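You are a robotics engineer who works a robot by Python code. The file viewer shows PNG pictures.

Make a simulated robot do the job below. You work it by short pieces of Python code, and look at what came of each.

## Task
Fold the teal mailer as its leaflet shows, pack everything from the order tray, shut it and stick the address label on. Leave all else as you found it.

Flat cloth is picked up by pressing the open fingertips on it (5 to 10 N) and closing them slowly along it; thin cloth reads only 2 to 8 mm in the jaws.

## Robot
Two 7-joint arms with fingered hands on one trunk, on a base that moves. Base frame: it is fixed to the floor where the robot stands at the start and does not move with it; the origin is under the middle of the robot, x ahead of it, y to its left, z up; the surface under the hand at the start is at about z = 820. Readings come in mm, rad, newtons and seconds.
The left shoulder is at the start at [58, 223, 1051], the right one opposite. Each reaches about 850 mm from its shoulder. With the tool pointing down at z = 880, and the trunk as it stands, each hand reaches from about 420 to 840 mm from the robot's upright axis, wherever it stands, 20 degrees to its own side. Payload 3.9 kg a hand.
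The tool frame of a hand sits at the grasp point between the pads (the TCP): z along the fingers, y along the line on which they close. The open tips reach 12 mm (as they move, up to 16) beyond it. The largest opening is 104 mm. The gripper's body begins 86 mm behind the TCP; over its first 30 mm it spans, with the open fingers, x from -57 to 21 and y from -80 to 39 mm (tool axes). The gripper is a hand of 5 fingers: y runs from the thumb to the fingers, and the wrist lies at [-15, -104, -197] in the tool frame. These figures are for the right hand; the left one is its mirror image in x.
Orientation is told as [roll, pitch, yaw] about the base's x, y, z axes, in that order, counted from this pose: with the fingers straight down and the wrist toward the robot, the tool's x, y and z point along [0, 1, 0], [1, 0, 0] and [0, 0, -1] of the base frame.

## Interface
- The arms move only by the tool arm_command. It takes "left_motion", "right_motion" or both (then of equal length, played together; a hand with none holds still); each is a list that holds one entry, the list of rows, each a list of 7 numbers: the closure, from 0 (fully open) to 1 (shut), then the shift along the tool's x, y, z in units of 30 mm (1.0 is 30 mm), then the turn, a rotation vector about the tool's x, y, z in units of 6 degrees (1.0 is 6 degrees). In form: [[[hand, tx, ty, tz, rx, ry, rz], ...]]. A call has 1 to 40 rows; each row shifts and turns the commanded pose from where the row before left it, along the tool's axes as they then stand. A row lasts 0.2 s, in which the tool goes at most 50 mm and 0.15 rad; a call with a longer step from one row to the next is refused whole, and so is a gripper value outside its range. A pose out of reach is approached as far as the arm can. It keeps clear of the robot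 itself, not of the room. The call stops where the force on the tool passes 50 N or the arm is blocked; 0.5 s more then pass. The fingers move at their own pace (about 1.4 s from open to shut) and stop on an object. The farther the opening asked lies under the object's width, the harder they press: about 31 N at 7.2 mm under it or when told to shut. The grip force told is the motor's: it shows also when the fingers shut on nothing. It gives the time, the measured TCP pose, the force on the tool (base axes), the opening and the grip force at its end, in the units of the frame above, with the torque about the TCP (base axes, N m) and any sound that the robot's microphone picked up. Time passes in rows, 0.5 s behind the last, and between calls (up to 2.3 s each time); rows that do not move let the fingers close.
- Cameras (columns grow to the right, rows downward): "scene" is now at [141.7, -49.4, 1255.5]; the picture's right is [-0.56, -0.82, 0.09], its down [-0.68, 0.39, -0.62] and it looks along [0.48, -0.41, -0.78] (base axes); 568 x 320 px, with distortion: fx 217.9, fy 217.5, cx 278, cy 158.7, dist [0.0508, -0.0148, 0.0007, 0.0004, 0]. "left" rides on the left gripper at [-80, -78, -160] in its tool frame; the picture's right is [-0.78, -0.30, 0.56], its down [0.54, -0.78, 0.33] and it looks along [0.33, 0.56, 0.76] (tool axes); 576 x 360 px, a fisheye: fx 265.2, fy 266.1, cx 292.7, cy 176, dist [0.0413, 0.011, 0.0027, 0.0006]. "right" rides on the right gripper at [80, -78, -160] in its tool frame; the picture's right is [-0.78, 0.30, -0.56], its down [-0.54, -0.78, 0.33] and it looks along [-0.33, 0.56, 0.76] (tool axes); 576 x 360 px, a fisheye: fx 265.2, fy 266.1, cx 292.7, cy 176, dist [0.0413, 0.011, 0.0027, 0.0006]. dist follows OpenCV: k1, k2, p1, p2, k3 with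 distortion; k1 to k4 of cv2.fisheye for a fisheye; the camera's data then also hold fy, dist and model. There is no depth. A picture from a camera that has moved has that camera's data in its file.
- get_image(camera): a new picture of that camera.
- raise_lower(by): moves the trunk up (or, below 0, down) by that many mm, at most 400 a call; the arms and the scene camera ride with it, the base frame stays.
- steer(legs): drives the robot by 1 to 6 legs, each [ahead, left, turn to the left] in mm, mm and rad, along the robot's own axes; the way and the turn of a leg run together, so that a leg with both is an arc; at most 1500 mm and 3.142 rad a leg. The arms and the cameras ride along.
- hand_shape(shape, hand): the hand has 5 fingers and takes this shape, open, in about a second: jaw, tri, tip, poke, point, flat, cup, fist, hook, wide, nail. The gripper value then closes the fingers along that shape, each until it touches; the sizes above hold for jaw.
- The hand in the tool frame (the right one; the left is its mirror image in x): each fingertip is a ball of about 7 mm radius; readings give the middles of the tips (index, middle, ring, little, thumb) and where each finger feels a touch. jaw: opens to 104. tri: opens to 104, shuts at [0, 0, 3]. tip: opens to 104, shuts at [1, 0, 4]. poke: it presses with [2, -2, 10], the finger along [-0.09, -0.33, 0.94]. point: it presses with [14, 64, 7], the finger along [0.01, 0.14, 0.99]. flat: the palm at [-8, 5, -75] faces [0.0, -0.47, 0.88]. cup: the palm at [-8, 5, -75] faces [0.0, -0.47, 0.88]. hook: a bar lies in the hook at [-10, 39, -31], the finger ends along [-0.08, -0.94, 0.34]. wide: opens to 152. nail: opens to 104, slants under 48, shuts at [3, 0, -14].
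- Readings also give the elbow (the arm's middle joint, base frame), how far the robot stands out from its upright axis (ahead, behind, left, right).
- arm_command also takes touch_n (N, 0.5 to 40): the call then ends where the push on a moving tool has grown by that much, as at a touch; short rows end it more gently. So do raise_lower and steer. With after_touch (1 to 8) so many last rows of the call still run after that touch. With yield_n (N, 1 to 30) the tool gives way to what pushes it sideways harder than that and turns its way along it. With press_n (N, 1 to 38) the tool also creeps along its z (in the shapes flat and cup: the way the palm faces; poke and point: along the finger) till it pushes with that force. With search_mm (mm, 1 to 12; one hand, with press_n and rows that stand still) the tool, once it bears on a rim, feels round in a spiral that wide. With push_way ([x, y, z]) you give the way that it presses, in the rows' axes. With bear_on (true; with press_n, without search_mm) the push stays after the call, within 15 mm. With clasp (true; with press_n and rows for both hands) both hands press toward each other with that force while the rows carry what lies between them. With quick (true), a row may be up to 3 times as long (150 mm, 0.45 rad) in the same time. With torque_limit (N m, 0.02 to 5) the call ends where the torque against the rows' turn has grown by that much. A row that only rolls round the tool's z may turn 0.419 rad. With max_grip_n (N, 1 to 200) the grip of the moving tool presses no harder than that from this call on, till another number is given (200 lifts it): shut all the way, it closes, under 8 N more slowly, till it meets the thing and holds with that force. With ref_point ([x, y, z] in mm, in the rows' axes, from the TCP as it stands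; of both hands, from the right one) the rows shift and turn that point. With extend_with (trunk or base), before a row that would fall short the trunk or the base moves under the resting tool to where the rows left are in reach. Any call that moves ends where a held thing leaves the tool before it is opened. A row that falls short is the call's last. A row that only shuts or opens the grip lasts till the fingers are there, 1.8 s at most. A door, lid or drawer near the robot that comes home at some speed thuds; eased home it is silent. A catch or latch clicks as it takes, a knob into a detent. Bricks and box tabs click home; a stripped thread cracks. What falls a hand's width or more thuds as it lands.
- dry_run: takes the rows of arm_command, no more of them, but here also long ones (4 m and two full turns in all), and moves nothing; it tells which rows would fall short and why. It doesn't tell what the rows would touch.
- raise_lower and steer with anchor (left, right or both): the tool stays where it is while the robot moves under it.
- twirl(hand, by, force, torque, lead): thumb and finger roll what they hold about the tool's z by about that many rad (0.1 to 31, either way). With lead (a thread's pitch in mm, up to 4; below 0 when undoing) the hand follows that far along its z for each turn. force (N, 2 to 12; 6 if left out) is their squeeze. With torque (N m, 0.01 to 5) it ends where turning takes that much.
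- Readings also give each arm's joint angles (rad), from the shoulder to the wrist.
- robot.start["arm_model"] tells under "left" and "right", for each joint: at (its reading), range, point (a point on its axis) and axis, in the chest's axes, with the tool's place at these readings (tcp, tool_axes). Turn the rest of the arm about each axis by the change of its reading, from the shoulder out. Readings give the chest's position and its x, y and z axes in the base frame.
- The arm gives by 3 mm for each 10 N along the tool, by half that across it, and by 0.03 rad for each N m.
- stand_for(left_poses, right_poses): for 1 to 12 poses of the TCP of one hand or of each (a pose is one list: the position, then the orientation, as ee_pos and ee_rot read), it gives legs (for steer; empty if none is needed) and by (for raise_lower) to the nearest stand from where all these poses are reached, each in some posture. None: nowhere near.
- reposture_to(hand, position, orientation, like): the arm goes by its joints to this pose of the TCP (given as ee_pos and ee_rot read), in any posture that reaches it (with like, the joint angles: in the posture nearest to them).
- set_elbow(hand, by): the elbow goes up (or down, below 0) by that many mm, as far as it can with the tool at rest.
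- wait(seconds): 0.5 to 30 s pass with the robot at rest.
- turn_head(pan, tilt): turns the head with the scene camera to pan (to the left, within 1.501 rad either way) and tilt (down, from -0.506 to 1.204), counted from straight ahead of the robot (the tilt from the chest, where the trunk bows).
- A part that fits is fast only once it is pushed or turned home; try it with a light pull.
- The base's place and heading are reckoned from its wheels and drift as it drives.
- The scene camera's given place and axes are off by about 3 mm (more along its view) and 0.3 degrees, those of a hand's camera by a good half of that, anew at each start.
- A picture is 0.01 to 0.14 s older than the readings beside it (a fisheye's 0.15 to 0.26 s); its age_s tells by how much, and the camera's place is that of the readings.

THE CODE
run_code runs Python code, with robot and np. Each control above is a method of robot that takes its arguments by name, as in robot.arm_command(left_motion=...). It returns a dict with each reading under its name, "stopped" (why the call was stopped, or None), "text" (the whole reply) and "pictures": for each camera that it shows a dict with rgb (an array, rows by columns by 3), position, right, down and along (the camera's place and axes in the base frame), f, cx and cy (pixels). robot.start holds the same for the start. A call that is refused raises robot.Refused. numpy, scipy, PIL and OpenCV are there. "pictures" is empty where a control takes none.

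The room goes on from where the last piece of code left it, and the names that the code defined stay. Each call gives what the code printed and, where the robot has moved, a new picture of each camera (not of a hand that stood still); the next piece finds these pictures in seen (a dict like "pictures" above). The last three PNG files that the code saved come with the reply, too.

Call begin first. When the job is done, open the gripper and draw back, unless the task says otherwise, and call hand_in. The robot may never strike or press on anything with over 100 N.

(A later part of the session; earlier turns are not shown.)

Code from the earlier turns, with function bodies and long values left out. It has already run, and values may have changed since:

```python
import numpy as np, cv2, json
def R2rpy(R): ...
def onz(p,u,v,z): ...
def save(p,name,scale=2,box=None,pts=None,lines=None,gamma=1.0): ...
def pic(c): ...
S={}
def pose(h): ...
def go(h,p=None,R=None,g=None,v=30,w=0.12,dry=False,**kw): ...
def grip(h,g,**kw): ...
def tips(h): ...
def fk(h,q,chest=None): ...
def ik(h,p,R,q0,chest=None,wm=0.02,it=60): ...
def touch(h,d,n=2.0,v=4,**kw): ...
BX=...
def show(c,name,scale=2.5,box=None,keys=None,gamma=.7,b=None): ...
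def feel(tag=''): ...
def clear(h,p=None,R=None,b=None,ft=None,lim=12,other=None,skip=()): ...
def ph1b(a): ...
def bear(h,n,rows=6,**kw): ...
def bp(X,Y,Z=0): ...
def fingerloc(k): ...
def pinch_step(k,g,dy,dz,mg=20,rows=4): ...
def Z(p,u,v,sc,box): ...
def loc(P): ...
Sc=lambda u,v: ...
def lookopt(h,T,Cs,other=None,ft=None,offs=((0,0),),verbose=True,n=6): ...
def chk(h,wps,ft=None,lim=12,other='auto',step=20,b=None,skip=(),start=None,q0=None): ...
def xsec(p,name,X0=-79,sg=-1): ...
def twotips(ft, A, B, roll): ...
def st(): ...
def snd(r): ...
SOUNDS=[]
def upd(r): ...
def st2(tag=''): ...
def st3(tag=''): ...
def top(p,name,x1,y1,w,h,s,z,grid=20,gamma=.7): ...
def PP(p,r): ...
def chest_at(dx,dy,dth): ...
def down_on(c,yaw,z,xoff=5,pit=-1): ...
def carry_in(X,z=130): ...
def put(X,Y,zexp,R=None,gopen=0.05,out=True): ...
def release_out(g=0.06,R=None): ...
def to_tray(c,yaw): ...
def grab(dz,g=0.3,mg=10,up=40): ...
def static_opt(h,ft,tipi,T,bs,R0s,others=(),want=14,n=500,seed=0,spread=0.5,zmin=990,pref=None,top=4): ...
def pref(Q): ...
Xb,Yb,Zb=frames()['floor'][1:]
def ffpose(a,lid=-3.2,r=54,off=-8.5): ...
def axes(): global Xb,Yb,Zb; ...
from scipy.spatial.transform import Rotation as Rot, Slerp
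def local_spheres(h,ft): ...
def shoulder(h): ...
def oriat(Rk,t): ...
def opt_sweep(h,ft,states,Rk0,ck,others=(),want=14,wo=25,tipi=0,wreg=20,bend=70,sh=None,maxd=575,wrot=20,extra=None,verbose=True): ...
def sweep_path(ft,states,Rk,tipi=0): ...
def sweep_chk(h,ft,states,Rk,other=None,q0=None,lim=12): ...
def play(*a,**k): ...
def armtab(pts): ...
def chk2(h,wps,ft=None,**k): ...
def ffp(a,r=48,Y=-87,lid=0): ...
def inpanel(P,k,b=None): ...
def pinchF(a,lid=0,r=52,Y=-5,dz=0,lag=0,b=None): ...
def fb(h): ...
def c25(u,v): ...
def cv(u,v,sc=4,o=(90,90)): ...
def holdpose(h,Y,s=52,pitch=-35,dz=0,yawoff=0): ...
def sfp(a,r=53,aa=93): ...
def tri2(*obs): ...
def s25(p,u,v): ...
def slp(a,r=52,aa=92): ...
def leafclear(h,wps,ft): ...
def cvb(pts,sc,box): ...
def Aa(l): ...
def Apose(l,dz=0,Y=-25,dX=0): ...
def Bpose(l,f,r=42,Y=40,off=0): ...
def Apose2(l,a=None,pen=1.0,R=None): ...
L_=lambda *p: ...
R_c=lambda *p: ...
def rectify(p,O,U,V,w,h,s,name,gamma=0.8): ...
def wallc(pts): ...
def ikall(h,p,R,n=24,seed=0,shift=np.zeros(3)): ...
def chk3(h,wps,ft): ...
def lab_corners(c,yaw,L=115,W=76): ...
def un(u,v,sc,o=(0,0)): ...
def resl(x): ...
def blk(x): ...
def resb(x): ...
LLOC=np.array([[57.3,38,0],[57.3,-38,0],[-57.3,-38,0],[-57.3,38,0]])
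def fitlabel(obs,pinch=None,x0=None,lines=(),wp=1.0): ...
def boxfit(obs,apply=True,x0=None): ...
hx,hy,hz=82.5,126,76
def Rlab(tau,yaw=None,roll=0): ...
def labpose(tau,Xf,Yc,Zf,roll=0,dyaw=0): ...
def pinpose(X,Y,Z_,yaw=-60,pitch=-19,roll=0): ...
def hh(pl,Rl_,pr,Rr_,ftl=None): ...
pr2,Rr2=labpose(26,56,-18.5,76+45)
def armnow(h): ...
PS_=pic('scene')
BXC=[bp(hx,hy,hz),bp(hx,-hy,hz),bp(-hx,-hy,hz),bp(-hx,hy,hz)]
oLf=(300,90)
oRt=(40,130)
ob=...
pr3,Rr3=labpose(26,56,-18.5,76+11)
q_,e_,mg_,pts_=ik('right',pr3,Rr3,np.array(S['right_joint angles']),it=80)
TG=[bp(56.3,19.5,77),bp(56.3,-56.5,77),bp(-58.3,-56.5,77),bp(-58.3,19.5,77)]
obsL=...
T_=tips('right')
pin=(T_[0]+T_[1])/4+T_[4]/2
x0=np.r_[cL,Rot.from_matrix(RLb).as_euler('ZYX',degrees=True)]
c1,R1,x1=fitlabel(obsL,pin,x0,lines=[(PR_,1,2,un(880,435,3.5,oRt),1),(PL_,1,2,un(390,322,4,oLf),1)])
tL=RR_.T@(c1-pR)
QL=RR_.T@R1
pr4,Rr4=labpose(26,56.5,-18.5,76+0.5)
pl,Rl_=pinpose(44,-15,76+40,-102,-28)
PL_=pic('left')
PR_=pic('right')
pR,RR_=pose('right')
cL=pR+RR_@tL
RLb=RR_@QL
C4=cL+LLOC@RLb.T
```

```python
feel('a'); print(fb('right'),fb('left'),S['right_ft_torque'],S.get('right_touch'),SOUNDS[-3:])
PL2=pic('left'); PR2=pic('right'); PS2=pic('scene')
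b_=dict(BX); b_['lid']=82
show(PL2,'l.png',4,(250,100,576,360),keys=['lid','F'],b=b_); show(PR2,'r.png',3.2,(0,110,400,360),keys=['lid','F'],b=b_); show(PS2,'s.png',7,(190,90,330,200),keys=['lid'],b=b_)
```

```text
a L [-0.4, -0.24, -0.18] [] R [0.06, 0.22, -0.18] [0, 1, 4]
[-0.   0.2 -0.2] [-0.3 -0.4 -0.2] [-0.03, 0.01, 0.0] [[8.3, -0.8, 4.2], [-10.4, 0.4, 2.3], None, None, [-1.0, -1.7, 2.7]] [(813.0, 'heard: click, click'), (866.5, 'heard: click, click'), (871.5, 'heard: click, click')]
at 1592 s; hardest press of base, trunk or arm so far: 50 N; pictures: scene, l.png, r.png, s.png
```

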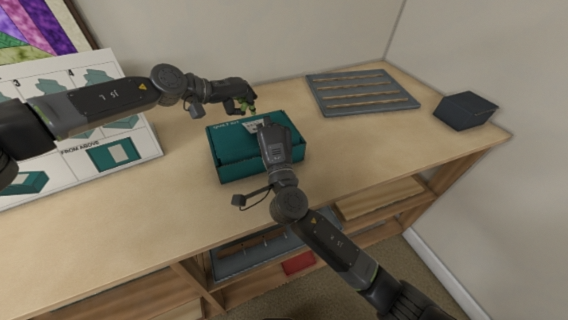

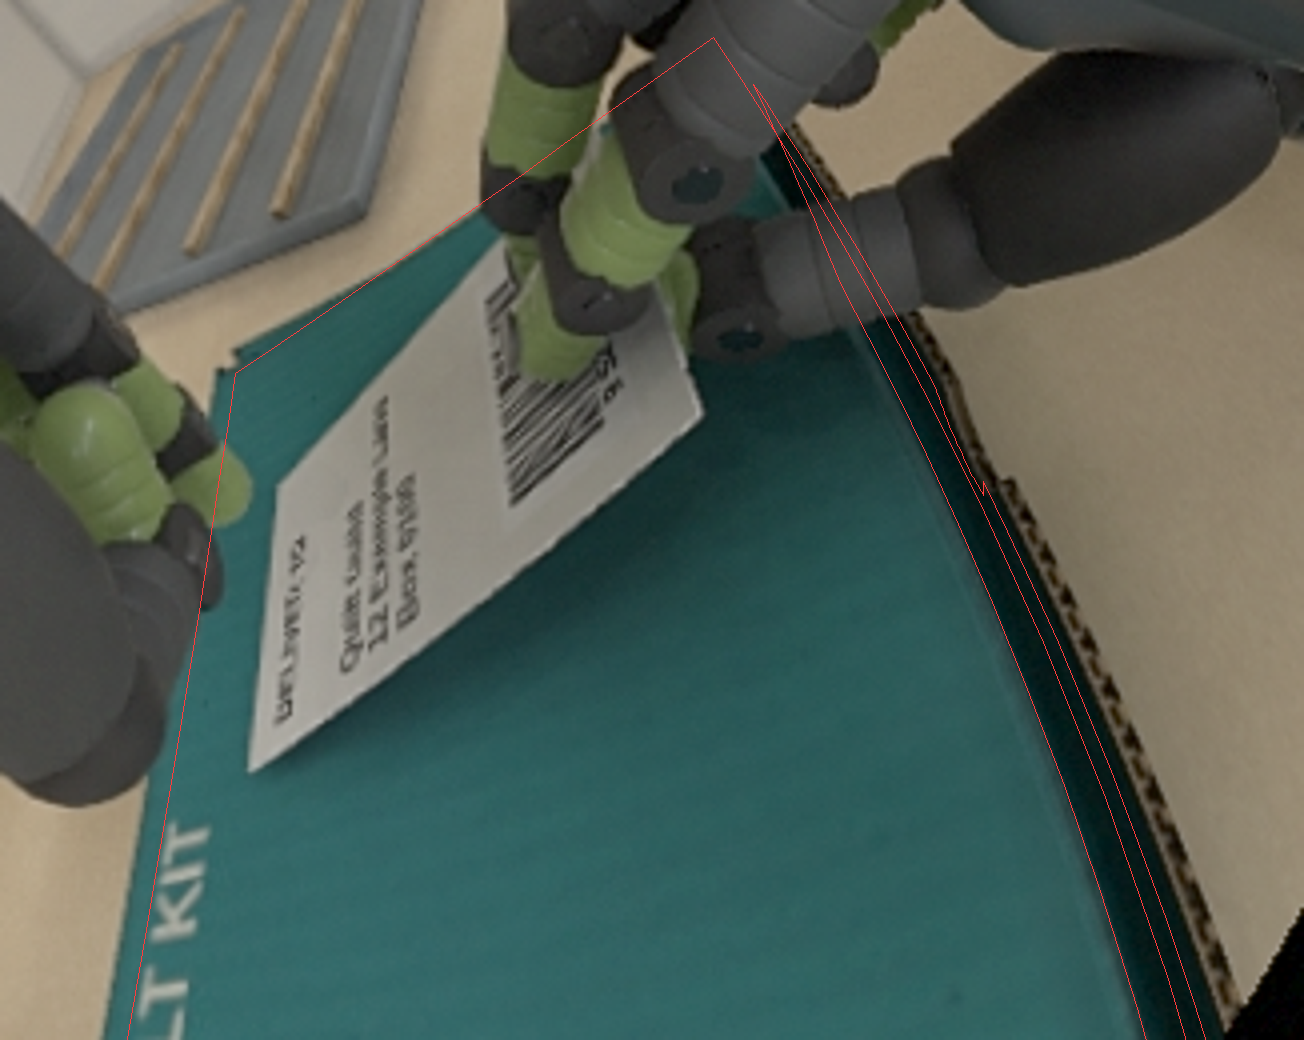

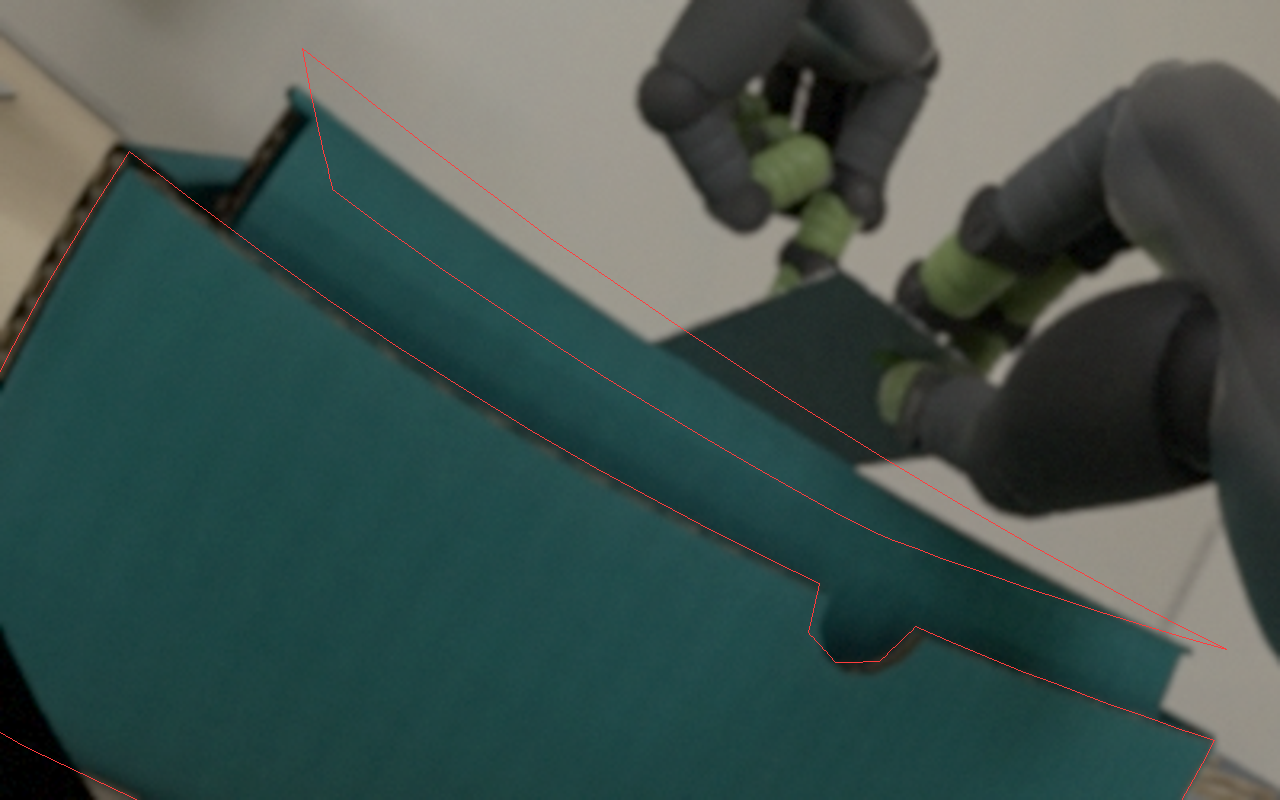

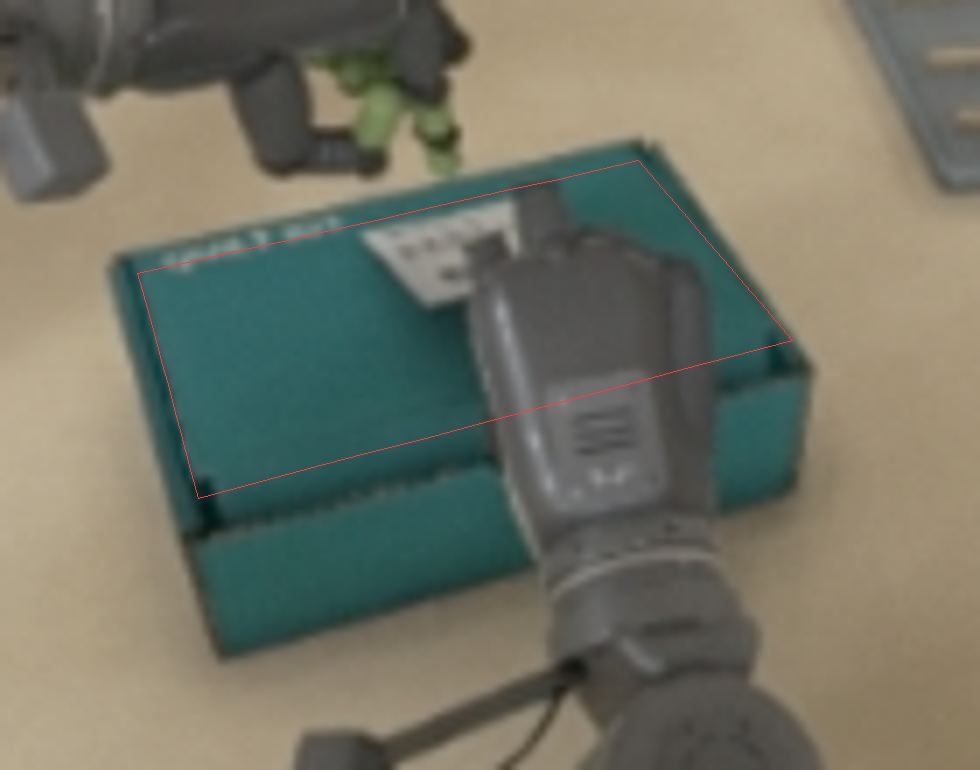

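```python
o2=(250,100)
for nm,uv,z_ in (('lab0',(250,772),80),('lab1',(278,487),80),('lidBR',(219,370),78),('back',(147,776),78),('back2',(104,1035),78),('rimBR',(234,351),77)):
    print(nm,loc(onz(PL2,un(*uv,4,o2),BX['z']+z_)) if True else 0)
print(tips('left')[0],loc(tips('left')[0]),[loc(t_) for t_ in tips('right')])
```

```text
Traceback (most recent call last):
  File "code274", line 3, in <module>
    print(nm,loc(onz(PL2,un(*uv,4,o2),BX['z']+z_)) if True else 0)
                 ~~~^^^^^^^^^^^^^^^^^^^^^^^^^^^^^
TypeError: onz() missing 1 required positional argument: 'z'
at 1592 s; hardest press of base, trunk or arm so far: 50 N; pictures: none, as the robot has not moved
```

```python
for nm,uv,z_ in (('lab0',(250,772),80),('lab1',(278,487),80),('lidBR',(219,370),78),('back',(147,776),78),('back2',(104,1035),78),('rimBR',(234,351),77)):
    print(nm,loc(onz(PL2,*un(*uv,4,o2),BX['z']+z_)))
print(tips('left')[0],loc(tips('left')[0]),[loc(t_) for t_ in tips('right')])
```

```text
lab0 [58.2 20.8 80. ]
lab1 [ 59.  -55.6  80. ]
lidBR [  87.7 -117.5   78. ]
back [88.  14.5 78. ]
back2 [86.7 71.5 78. ]
rimBR [  83.7 -124.7   77. ]
[654.1054424  -97.03408172 944.52303692] [ 40.7 -11.5 123. ] [array([-26. , -10.4, 124.3]), array([-30.6, -28.3, 124.9]), array([-99.7, -30. , 140.4]), array([-107. ,  -41.7,  140.9]), array([-32.7, -18.3, 115.9])]
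at 1592 s; hardest press of base, trunk or arm so far: 50 N; pictures: none, as the robot has not moved
```

```python
pl,Rl_=pinpose(46,-16,76+22,-102,-28)
go('left',pl,Rl_,v=6,w=0.05)
print(loc(tips('left')[0]))
touch('left',np.array([0,0,-22.]),n=2.0,v=2)
print(S['stopped'],loc(tips('left')[0]),S.get('left_touch'))
feel('pin'); print(fb('left'),fb('right'))
PL2=pic('left'); PR2=pic('right')
save(PL2,'l.png',4,(250,60,576,340),pts=TG,gamma=0.8); save(PR2,'r.png',3.2,(0,110,400,360),gamma=0.7)
```

```text
| right_touch: [[7.5, -1.0, 4.5], [-9.6, 0.1, 3.4], -, -, [-1.1, -1.3, 2.8]]
  | left joints allow a turn about the tool's z of: [1.047, -0.524]
  | hardest press of base, trunk or arm so far: 50 N
  | stops so far: 1
left [660.1, -98.4, 926.4] rpy [0.3, -28.0, -102.3] F [-0.1, -0.1, -0.4] w 0.0 g 0.2
[ 45.1 -12.8 102.8]
STOPPED: stopped in row 8 (left hand): the force on the tool changed by as much as was asked; the commanded pose now lies on the row's line, as far along as the tool got
  | left_touch: [[-4.4, -2.4, 8.1], -, -, -, -]
  | right_touch: [[7.8, -1.0, 4.0], [-10.2, 0.0, 2.9], -, -, [-1.9, -1.0, 2.9]]
  | left joints allow a turn about the tool's z of: [1.047, -0.524]
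  | hardest press of base, trunk or arm so far: 50 N
  | stops so far: 1
  | stopped in row 8 (left hand): the force on the tool changed by as much as was asked; the commanded pose now lies on the row's line, as far along as the tool got
left [662.0, -98.6, 916.2] rpy [0.3, -28.0, -102.3] F [0.6, 0.4, 2.0] w 0.0 g 0.0
stopped in row 8 (left hand): the force on the tool changed by as much as was asked; the commanded pose now lies on the row's line, as far along as the tool got [ 46.9 -12.3  92.6] [[-4.4, -2.4, 8.1], None, None, None, None]
pin L [0.04, -0.33, 1.01] [0] R [0.28, 0.02, 0.03] [0, 1, 4]
[ 0.2 -0.3  1. ] [0.3 0.1 0. ]
at 1596 s; hardest press of base, trunk or arm so far: 50 N; pictures: scene, left, l.png, r.png
```

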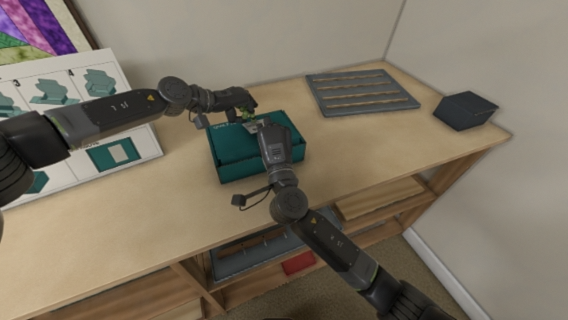

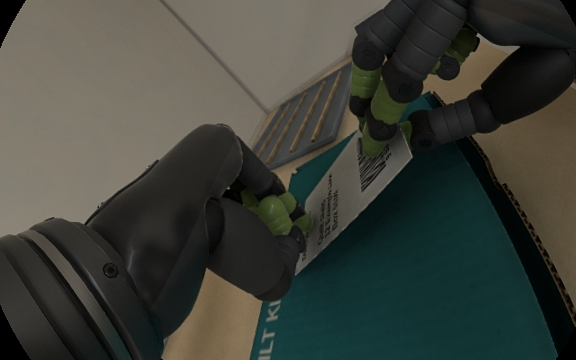

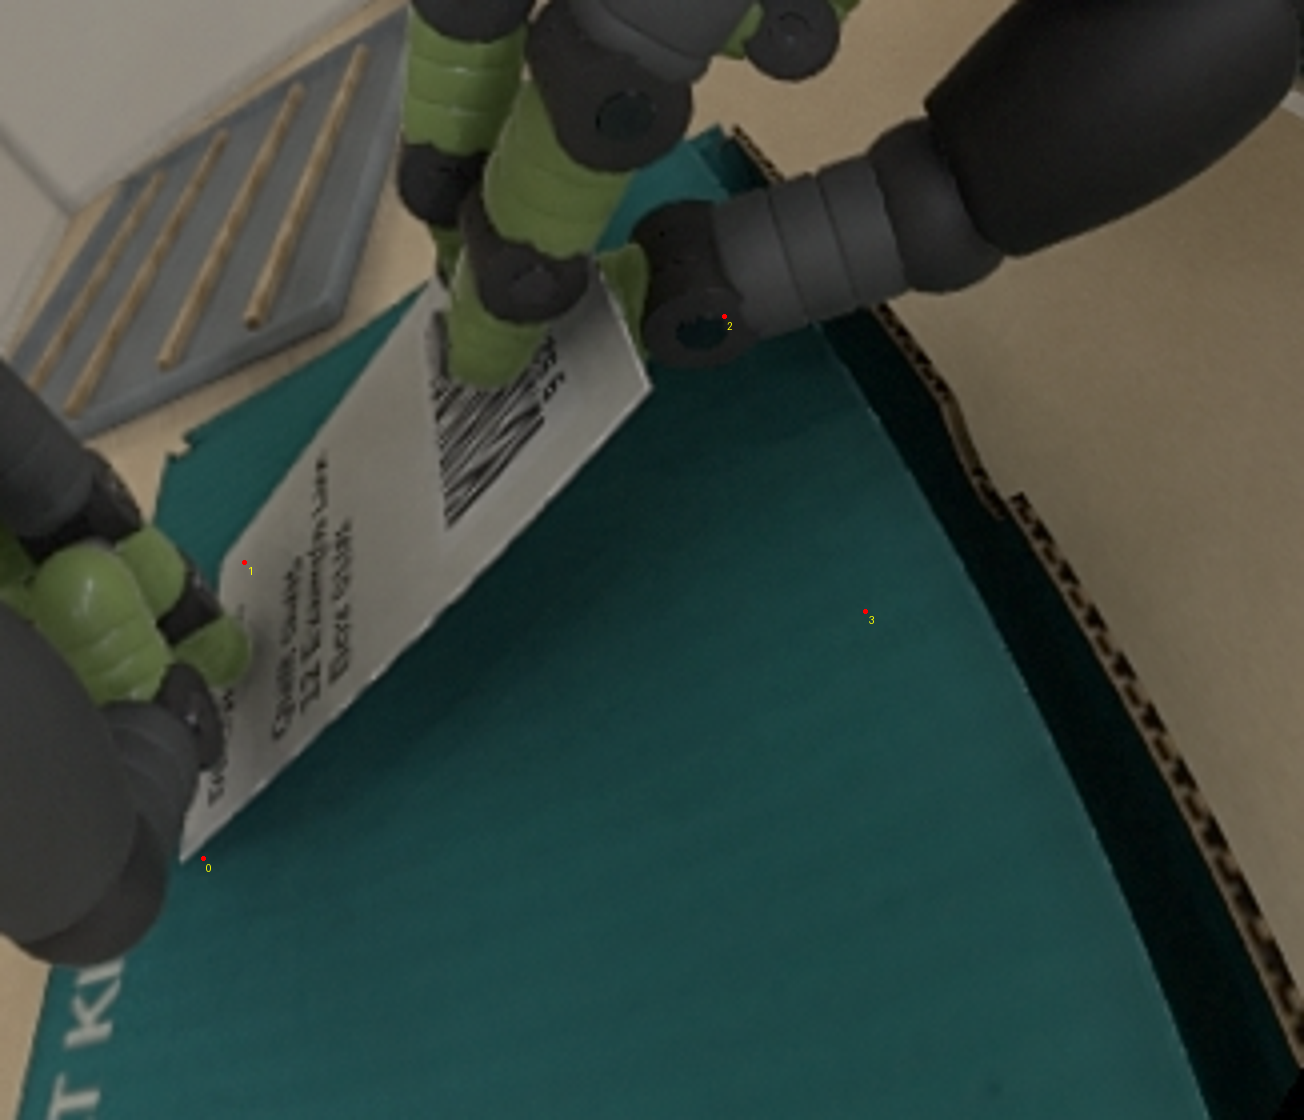

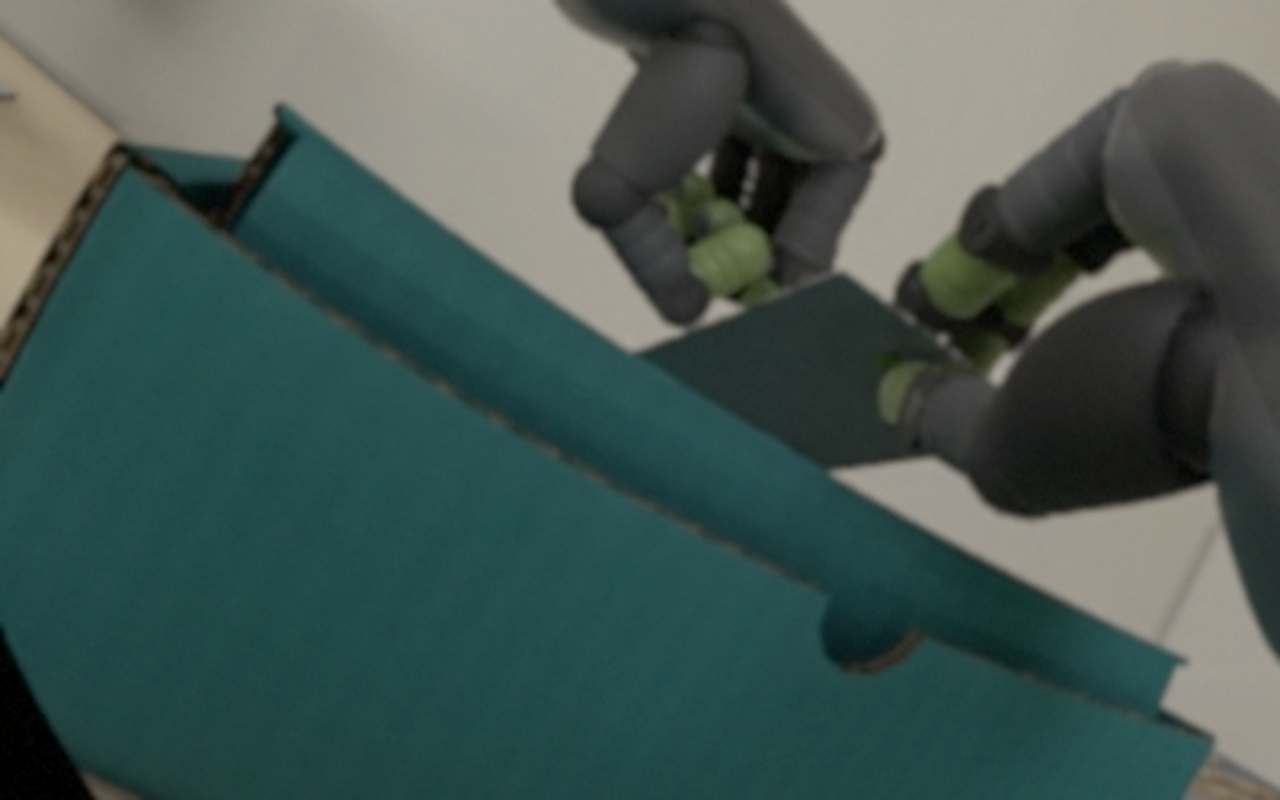

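```python
Rl_=pose('left')[1]
bear('left',2.5,rows=10,push_way=(Rl_.T@np.array([0,0,-1.])).tolist())
print(loc(tips('left')[0]),S.get('left_still pressing with'))
feel('pin'); print(fb('left'),fb('right'))
PL2=pic('left'); PR2=pic('right')
save(PL2,'l.png',3,(250,60,576,340),pts=TG,gamma=0.8); save(PR2,'r.png',2.5,(0,110,400,360),gamma=0.7)
```

```text
| left_mean force: [0.71, -0.39, 1.95]
  | left_still pressing with: 2.5
  | left_touch: [[-4.8, -2.8, 6.8], -, -, -, -]
  | right_mean force: [-0.27, 0.03, -0.28]
  | right_touch: [[7.2, -1.5, 5.0], [-10.0, -0.3, 2.9], -, -, [-1.2, 0.0, 2.5]]
  | left joints allow a turn about the tool's z of: [1.047, -0.524]
  | hardest press of base, trunk or arm so far: 50 N
  | stops so far: 1
left [662.2, -99.4, 914.9] rpy [0.3, -28.0, -102.4] F [1.1, -2.6, 1.8] w 0.0 g 0.1
[ 47.5 -11.5  90.4] 2.5
pin L [0.59, -1.54, 2.43] [0] R [-0.34, 0.55, -0.62] [0, 1, 4]
[ 1.1 -1.2  2.4] [-0.5  0.4 -0.6]
at 1598 s; hardest press of base, trunk or arm so far: 50 N; pictures: scene, l.png, r.png
```

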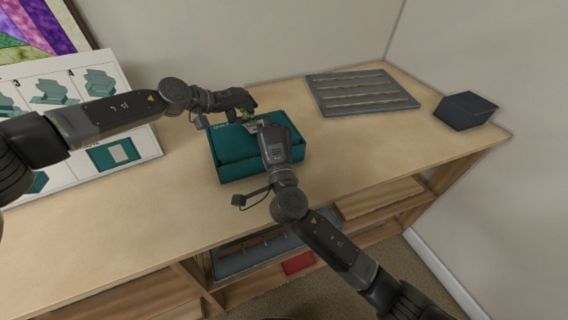

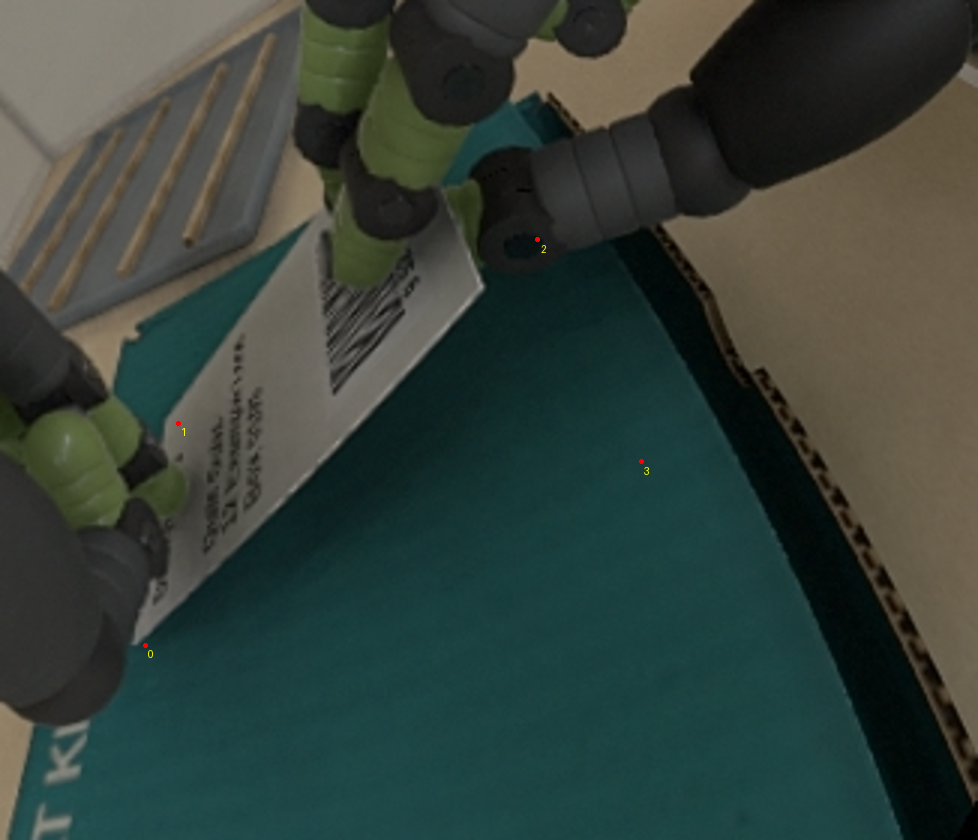

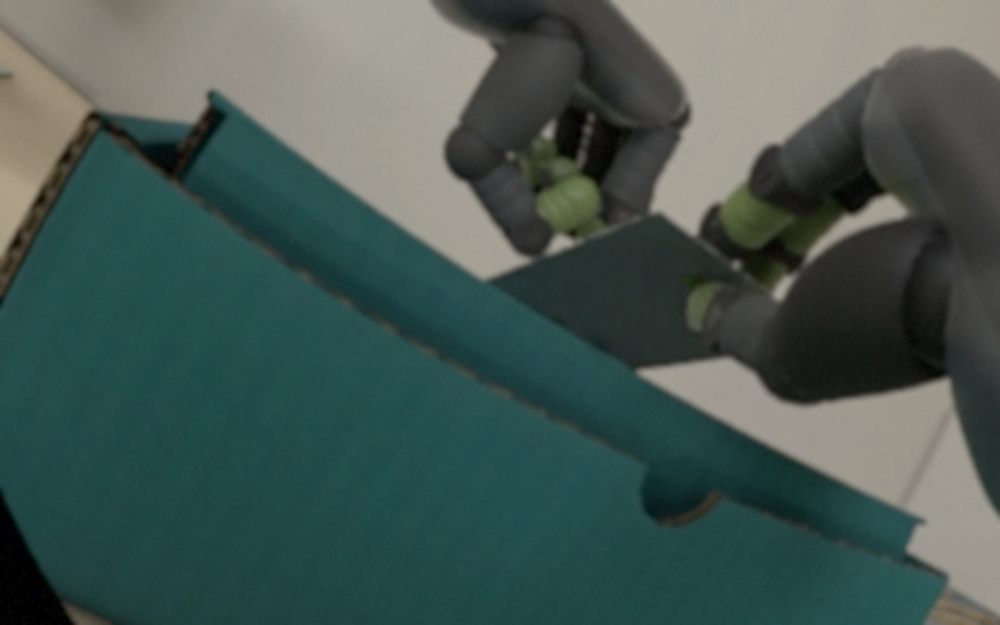

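```python
grip('right',0.91)
feel('open'); print(fb('left'),fb('right'),loc(tips('left')[0]),[loc(t_) for t_ in tips('right')],S['right_width'])
PL2=pic('left'); PR2=pic('right')
save(PL2,'l.png',3,(250,60,576,340),pts=TG,gamma=0.8); save(PR2,'r.png',2.5,(0,110,400,360),gamma=0.7)
```

```text
| left_mean force: [0.39, -0.15, 1.79]
  | left_still pressing with: 2.5
  | left_touch: [[-3.6, -0.8, 8.1], -, -, -, -]
  | right_mean force: [-0.33, 0.08, -0.2]
  | right_touch: [-, -, -, -, [1.1, -8.2, 3.4]]
  | right joints allow a turn about the tool's z of: [0.524, -2.443]
  | hardest press of base, trunk or arm so far: 50 N
  | stops so far: 1
right [583.8, -74.4, 943.5] rpy [-8.9, -71.3, -24.1] F [-0.5, 1.5, -0.3] w 12.1 g 0.1
open L [-0.01, -0.72, 2.0] [0] R [-0.06, 0.22, -0.72] [4]
[ 0.3 -0.7  2. ] [-0.1  0.2 -0.7] [ 45.3 -11.4  90.9] [array([-24.4, -11. , 131.2]), array([-26.7, -27.9, 132.6]), array([-90.6, -33.4, 134.1]), array([-99. , -43.6, 135.7]), array([-34.7, -18.3, 106.5])] 11.3
at 1601 s; hardest press of base, trunk or arm so far: 50 N; pictures: scene, right, l.png, r.png
```

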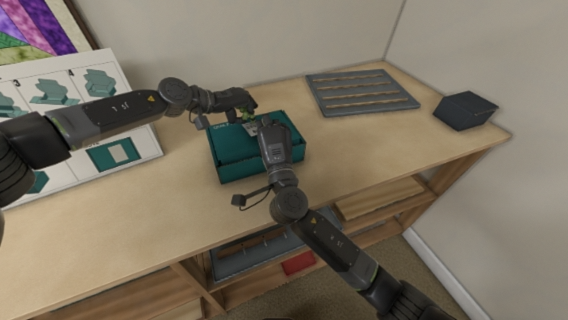

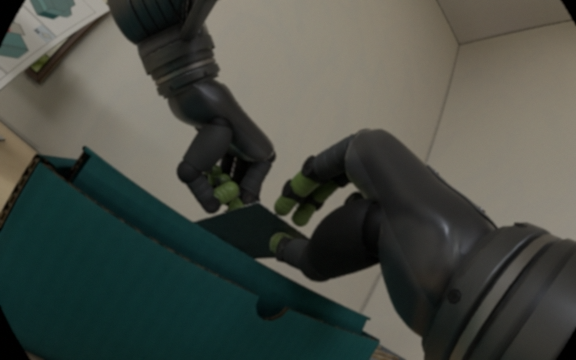

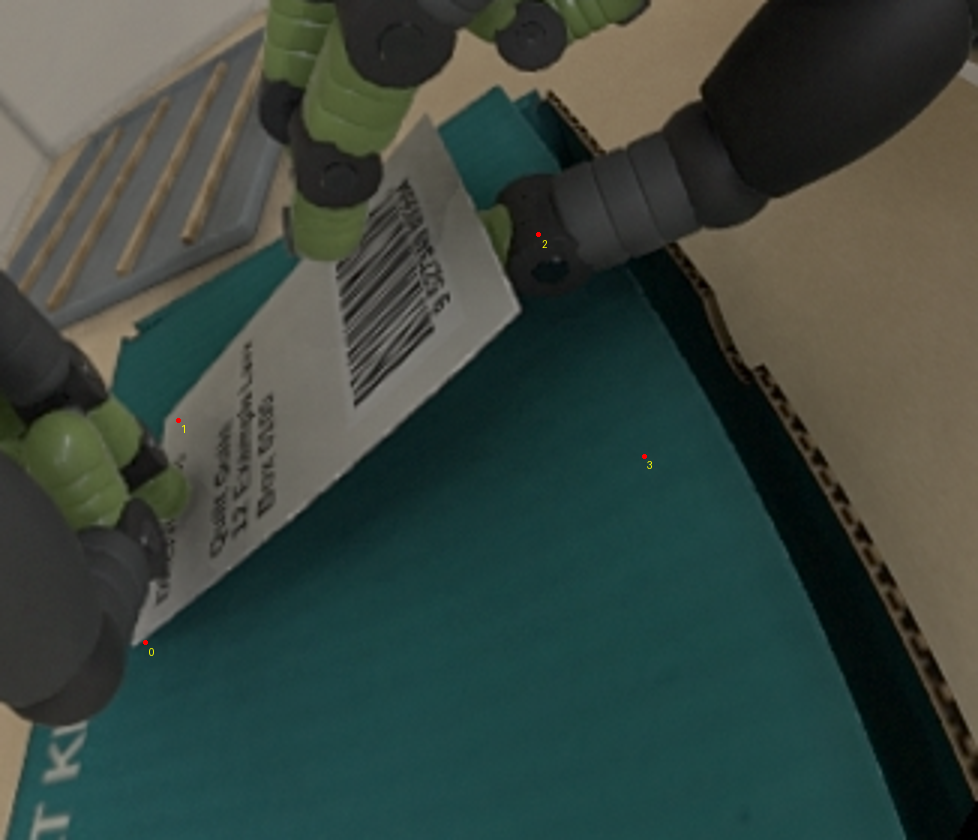

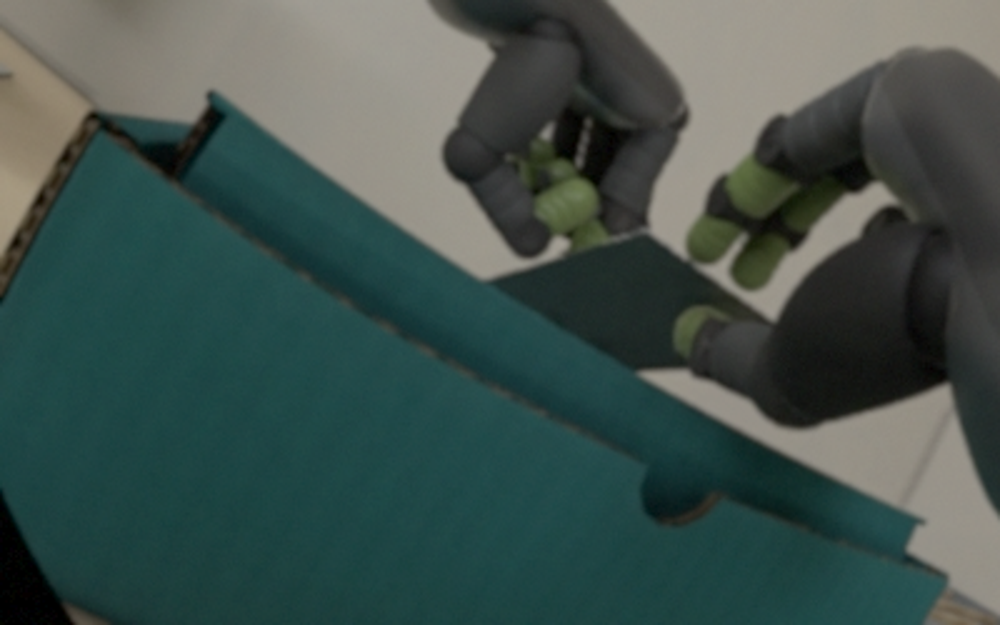

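```python
pR,RR_=pose('right')
q_,e_,mg_,pts_=ik('right',pR-50*Xb,RR_,np.array(S['right_joint angles']),it=80); print(armtab(pts_),e_)
go('right',pR-40*Xb,RR_,v=2.5,w=0.02,touch_n=4)
feel('out'); print(fb('left'),fb('right'),loc(tips('left')[0]),[loc(t_) for t_ in tips('right')],S['stopped'])
PL2=pic('left'); PR2=pic('right')
save(PL2,'l.png',3,(250,60,576,340),pts=TG,gamma=0.8); save(PR2,'r.png',2.5,(0,110,400,360),gamma=0.7)
```

```text
54.246397465584025 6.612140720001159e-13
  | left_still pressing with: 2.5
  | left_touch: [[-3.3, -4.3, 6.1], -, -, -, -]
  | right joints allow a turn about the tool's z of: [0.524, -3.142]
  | hardest press of base, trunk or arm so far: 50 N
  | stops so far: 1
right [547.7, -58.8, 941.9] rpy [-8.9, -71.2, -24.1] F [0.4, 0.8, -0.4] w 11.4 g 0.1
out L [-0.06, -0.19, 1.41] [0] R [-0.25, -0.18, 0.26] []
[ 0.  -0.2  1.4] [-0.2 -0.3  0.3] [ 45.7 -11.4  86.2] [array([-63.7, -10.4, 129.8]), array([-66. , -27.3, 131.2]), array([-130. ,  -32.6,  132.7]), array([-138.3,  -41.1,  133.5]), array([-73.4, -17.5, 106.8])] None
at 1605 s; hardest press of base, trunk or arm so far: 50 N; pictures: scene, right, left, l.png, r.png
```

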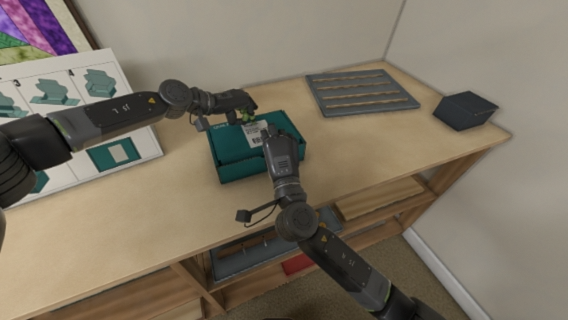

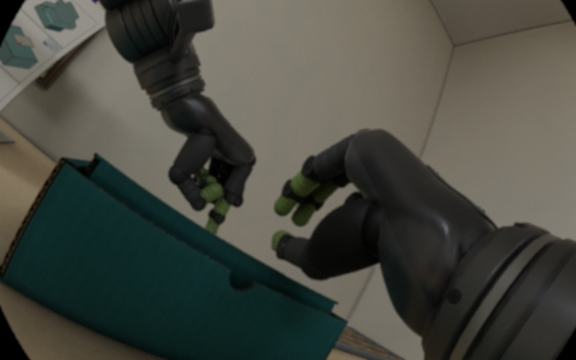

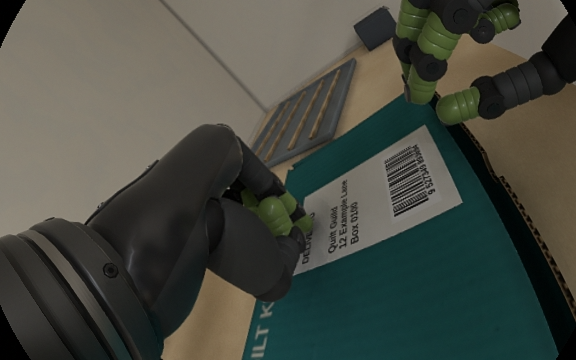

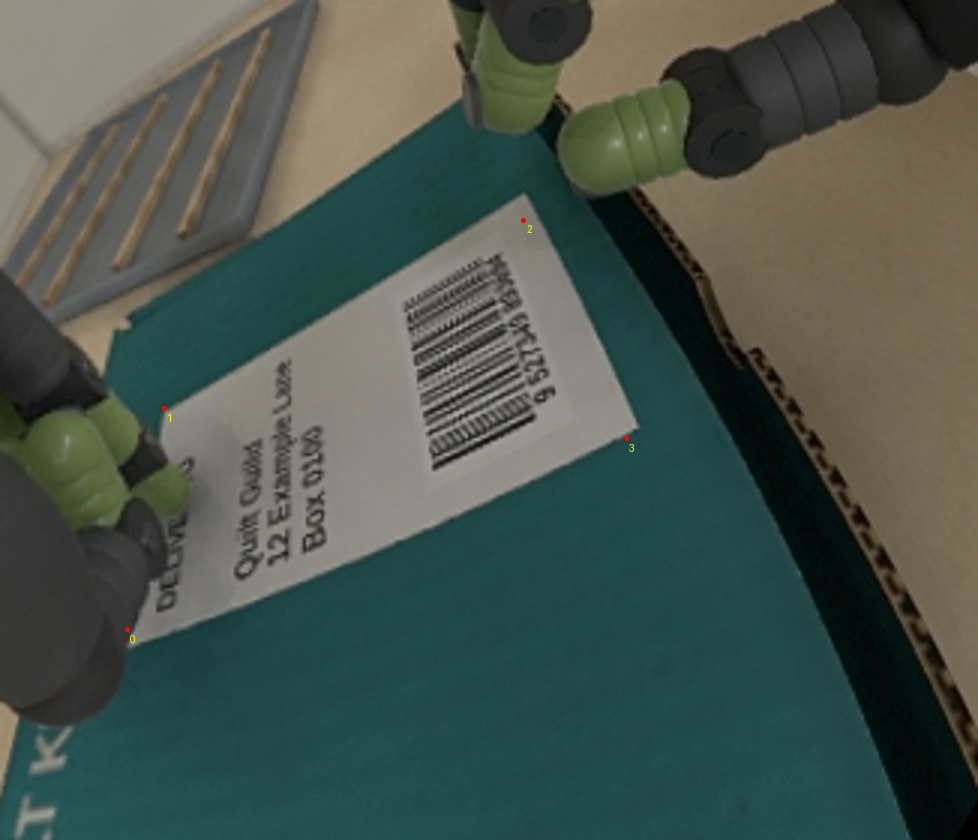

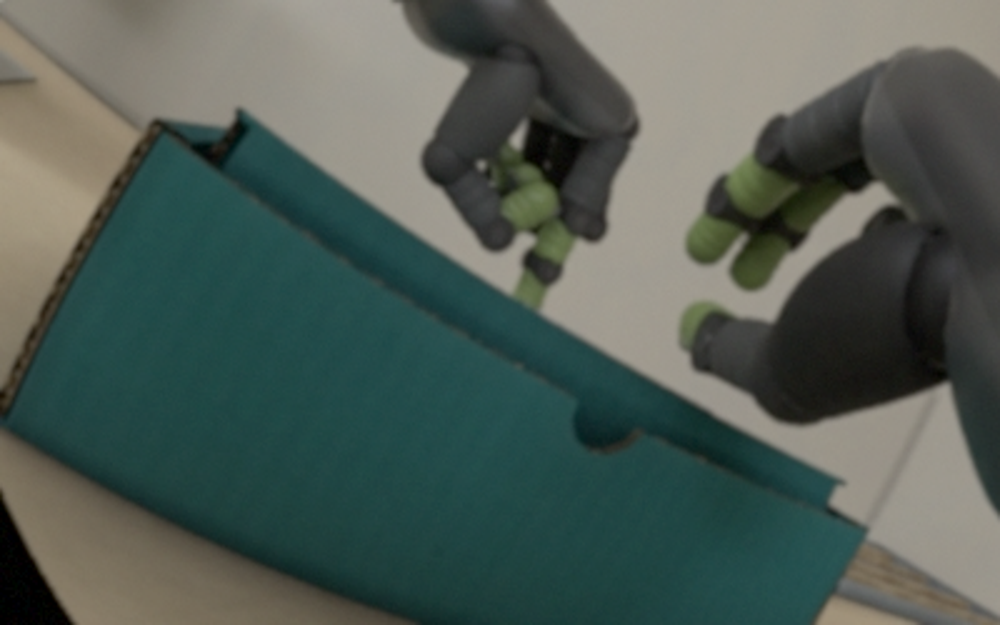

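```python
pR,RR_=pose('right')
go('right',pR-45*Xb+np.array([0,0,12.]),RR_,v=12,w=0.05)
pl,Rl_=pose('left')
go('left',pl+np.array([0,0,30.]),Rl_,v=8)
plv,Rlv=pinpose(45,25,76+80,-102,-28)
go('left',plv,Rlv,v=15)
robot.wait(seconds=0.6)
PL2=pic('left'); PR2=pic('right'); PS2=pic('scene')
save(PL2,'l.png',4,(270,90,576,360),pts=TG,gamma=0.8); save(PR2,'r.png',3,(0,110,400,360),gamma=0.7); save(PS2,'s.png',7,(190,90,330,200),gamma=0.7)
```

```text
| left_still pressing with: 2.5
  | left_touch: [[-3.2, 3.0, 11.9], -, -, -, -]
  | right joints allow a turn about the tool's z of: [0.698, -3.665]
  | hardest press of base, trunk or arm so far: 50 N
  | stops so far: 1
right [506.1, -40.2, 954.9] rpy [-8.9, -71.2, -24.1] F [0.3, 0.5, 0.4] w 11.4 g 0.1
  | left joints allow a turn about the tool's z of: [1.047, -0.524]
  | hardest press of base, trunk or arm so far: 50 N
  | stops so far: 1
left [660.9, -99.1, 937.0] rpy [0.3, -28.0, -102.3] F [-0.2, 0.3, 0.1] w 0.0 g 0.1
  | left joints allow a turn about the tool's z of: [1.222, -0.524]
  | hardest press of base, trunk or arm so far: 50 N
  | stops so far: 1
left [675.4, -59.5, 986.9] rpy [0.5, -28.0, -101.7] F [-0.4, 0.5, -0.2] w 0.0 g 0.0
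at 1609 s; hardest press of base, trunk or arm so far: 50 N; pictures: scene, right, left, l.png, r.png, s.png
```

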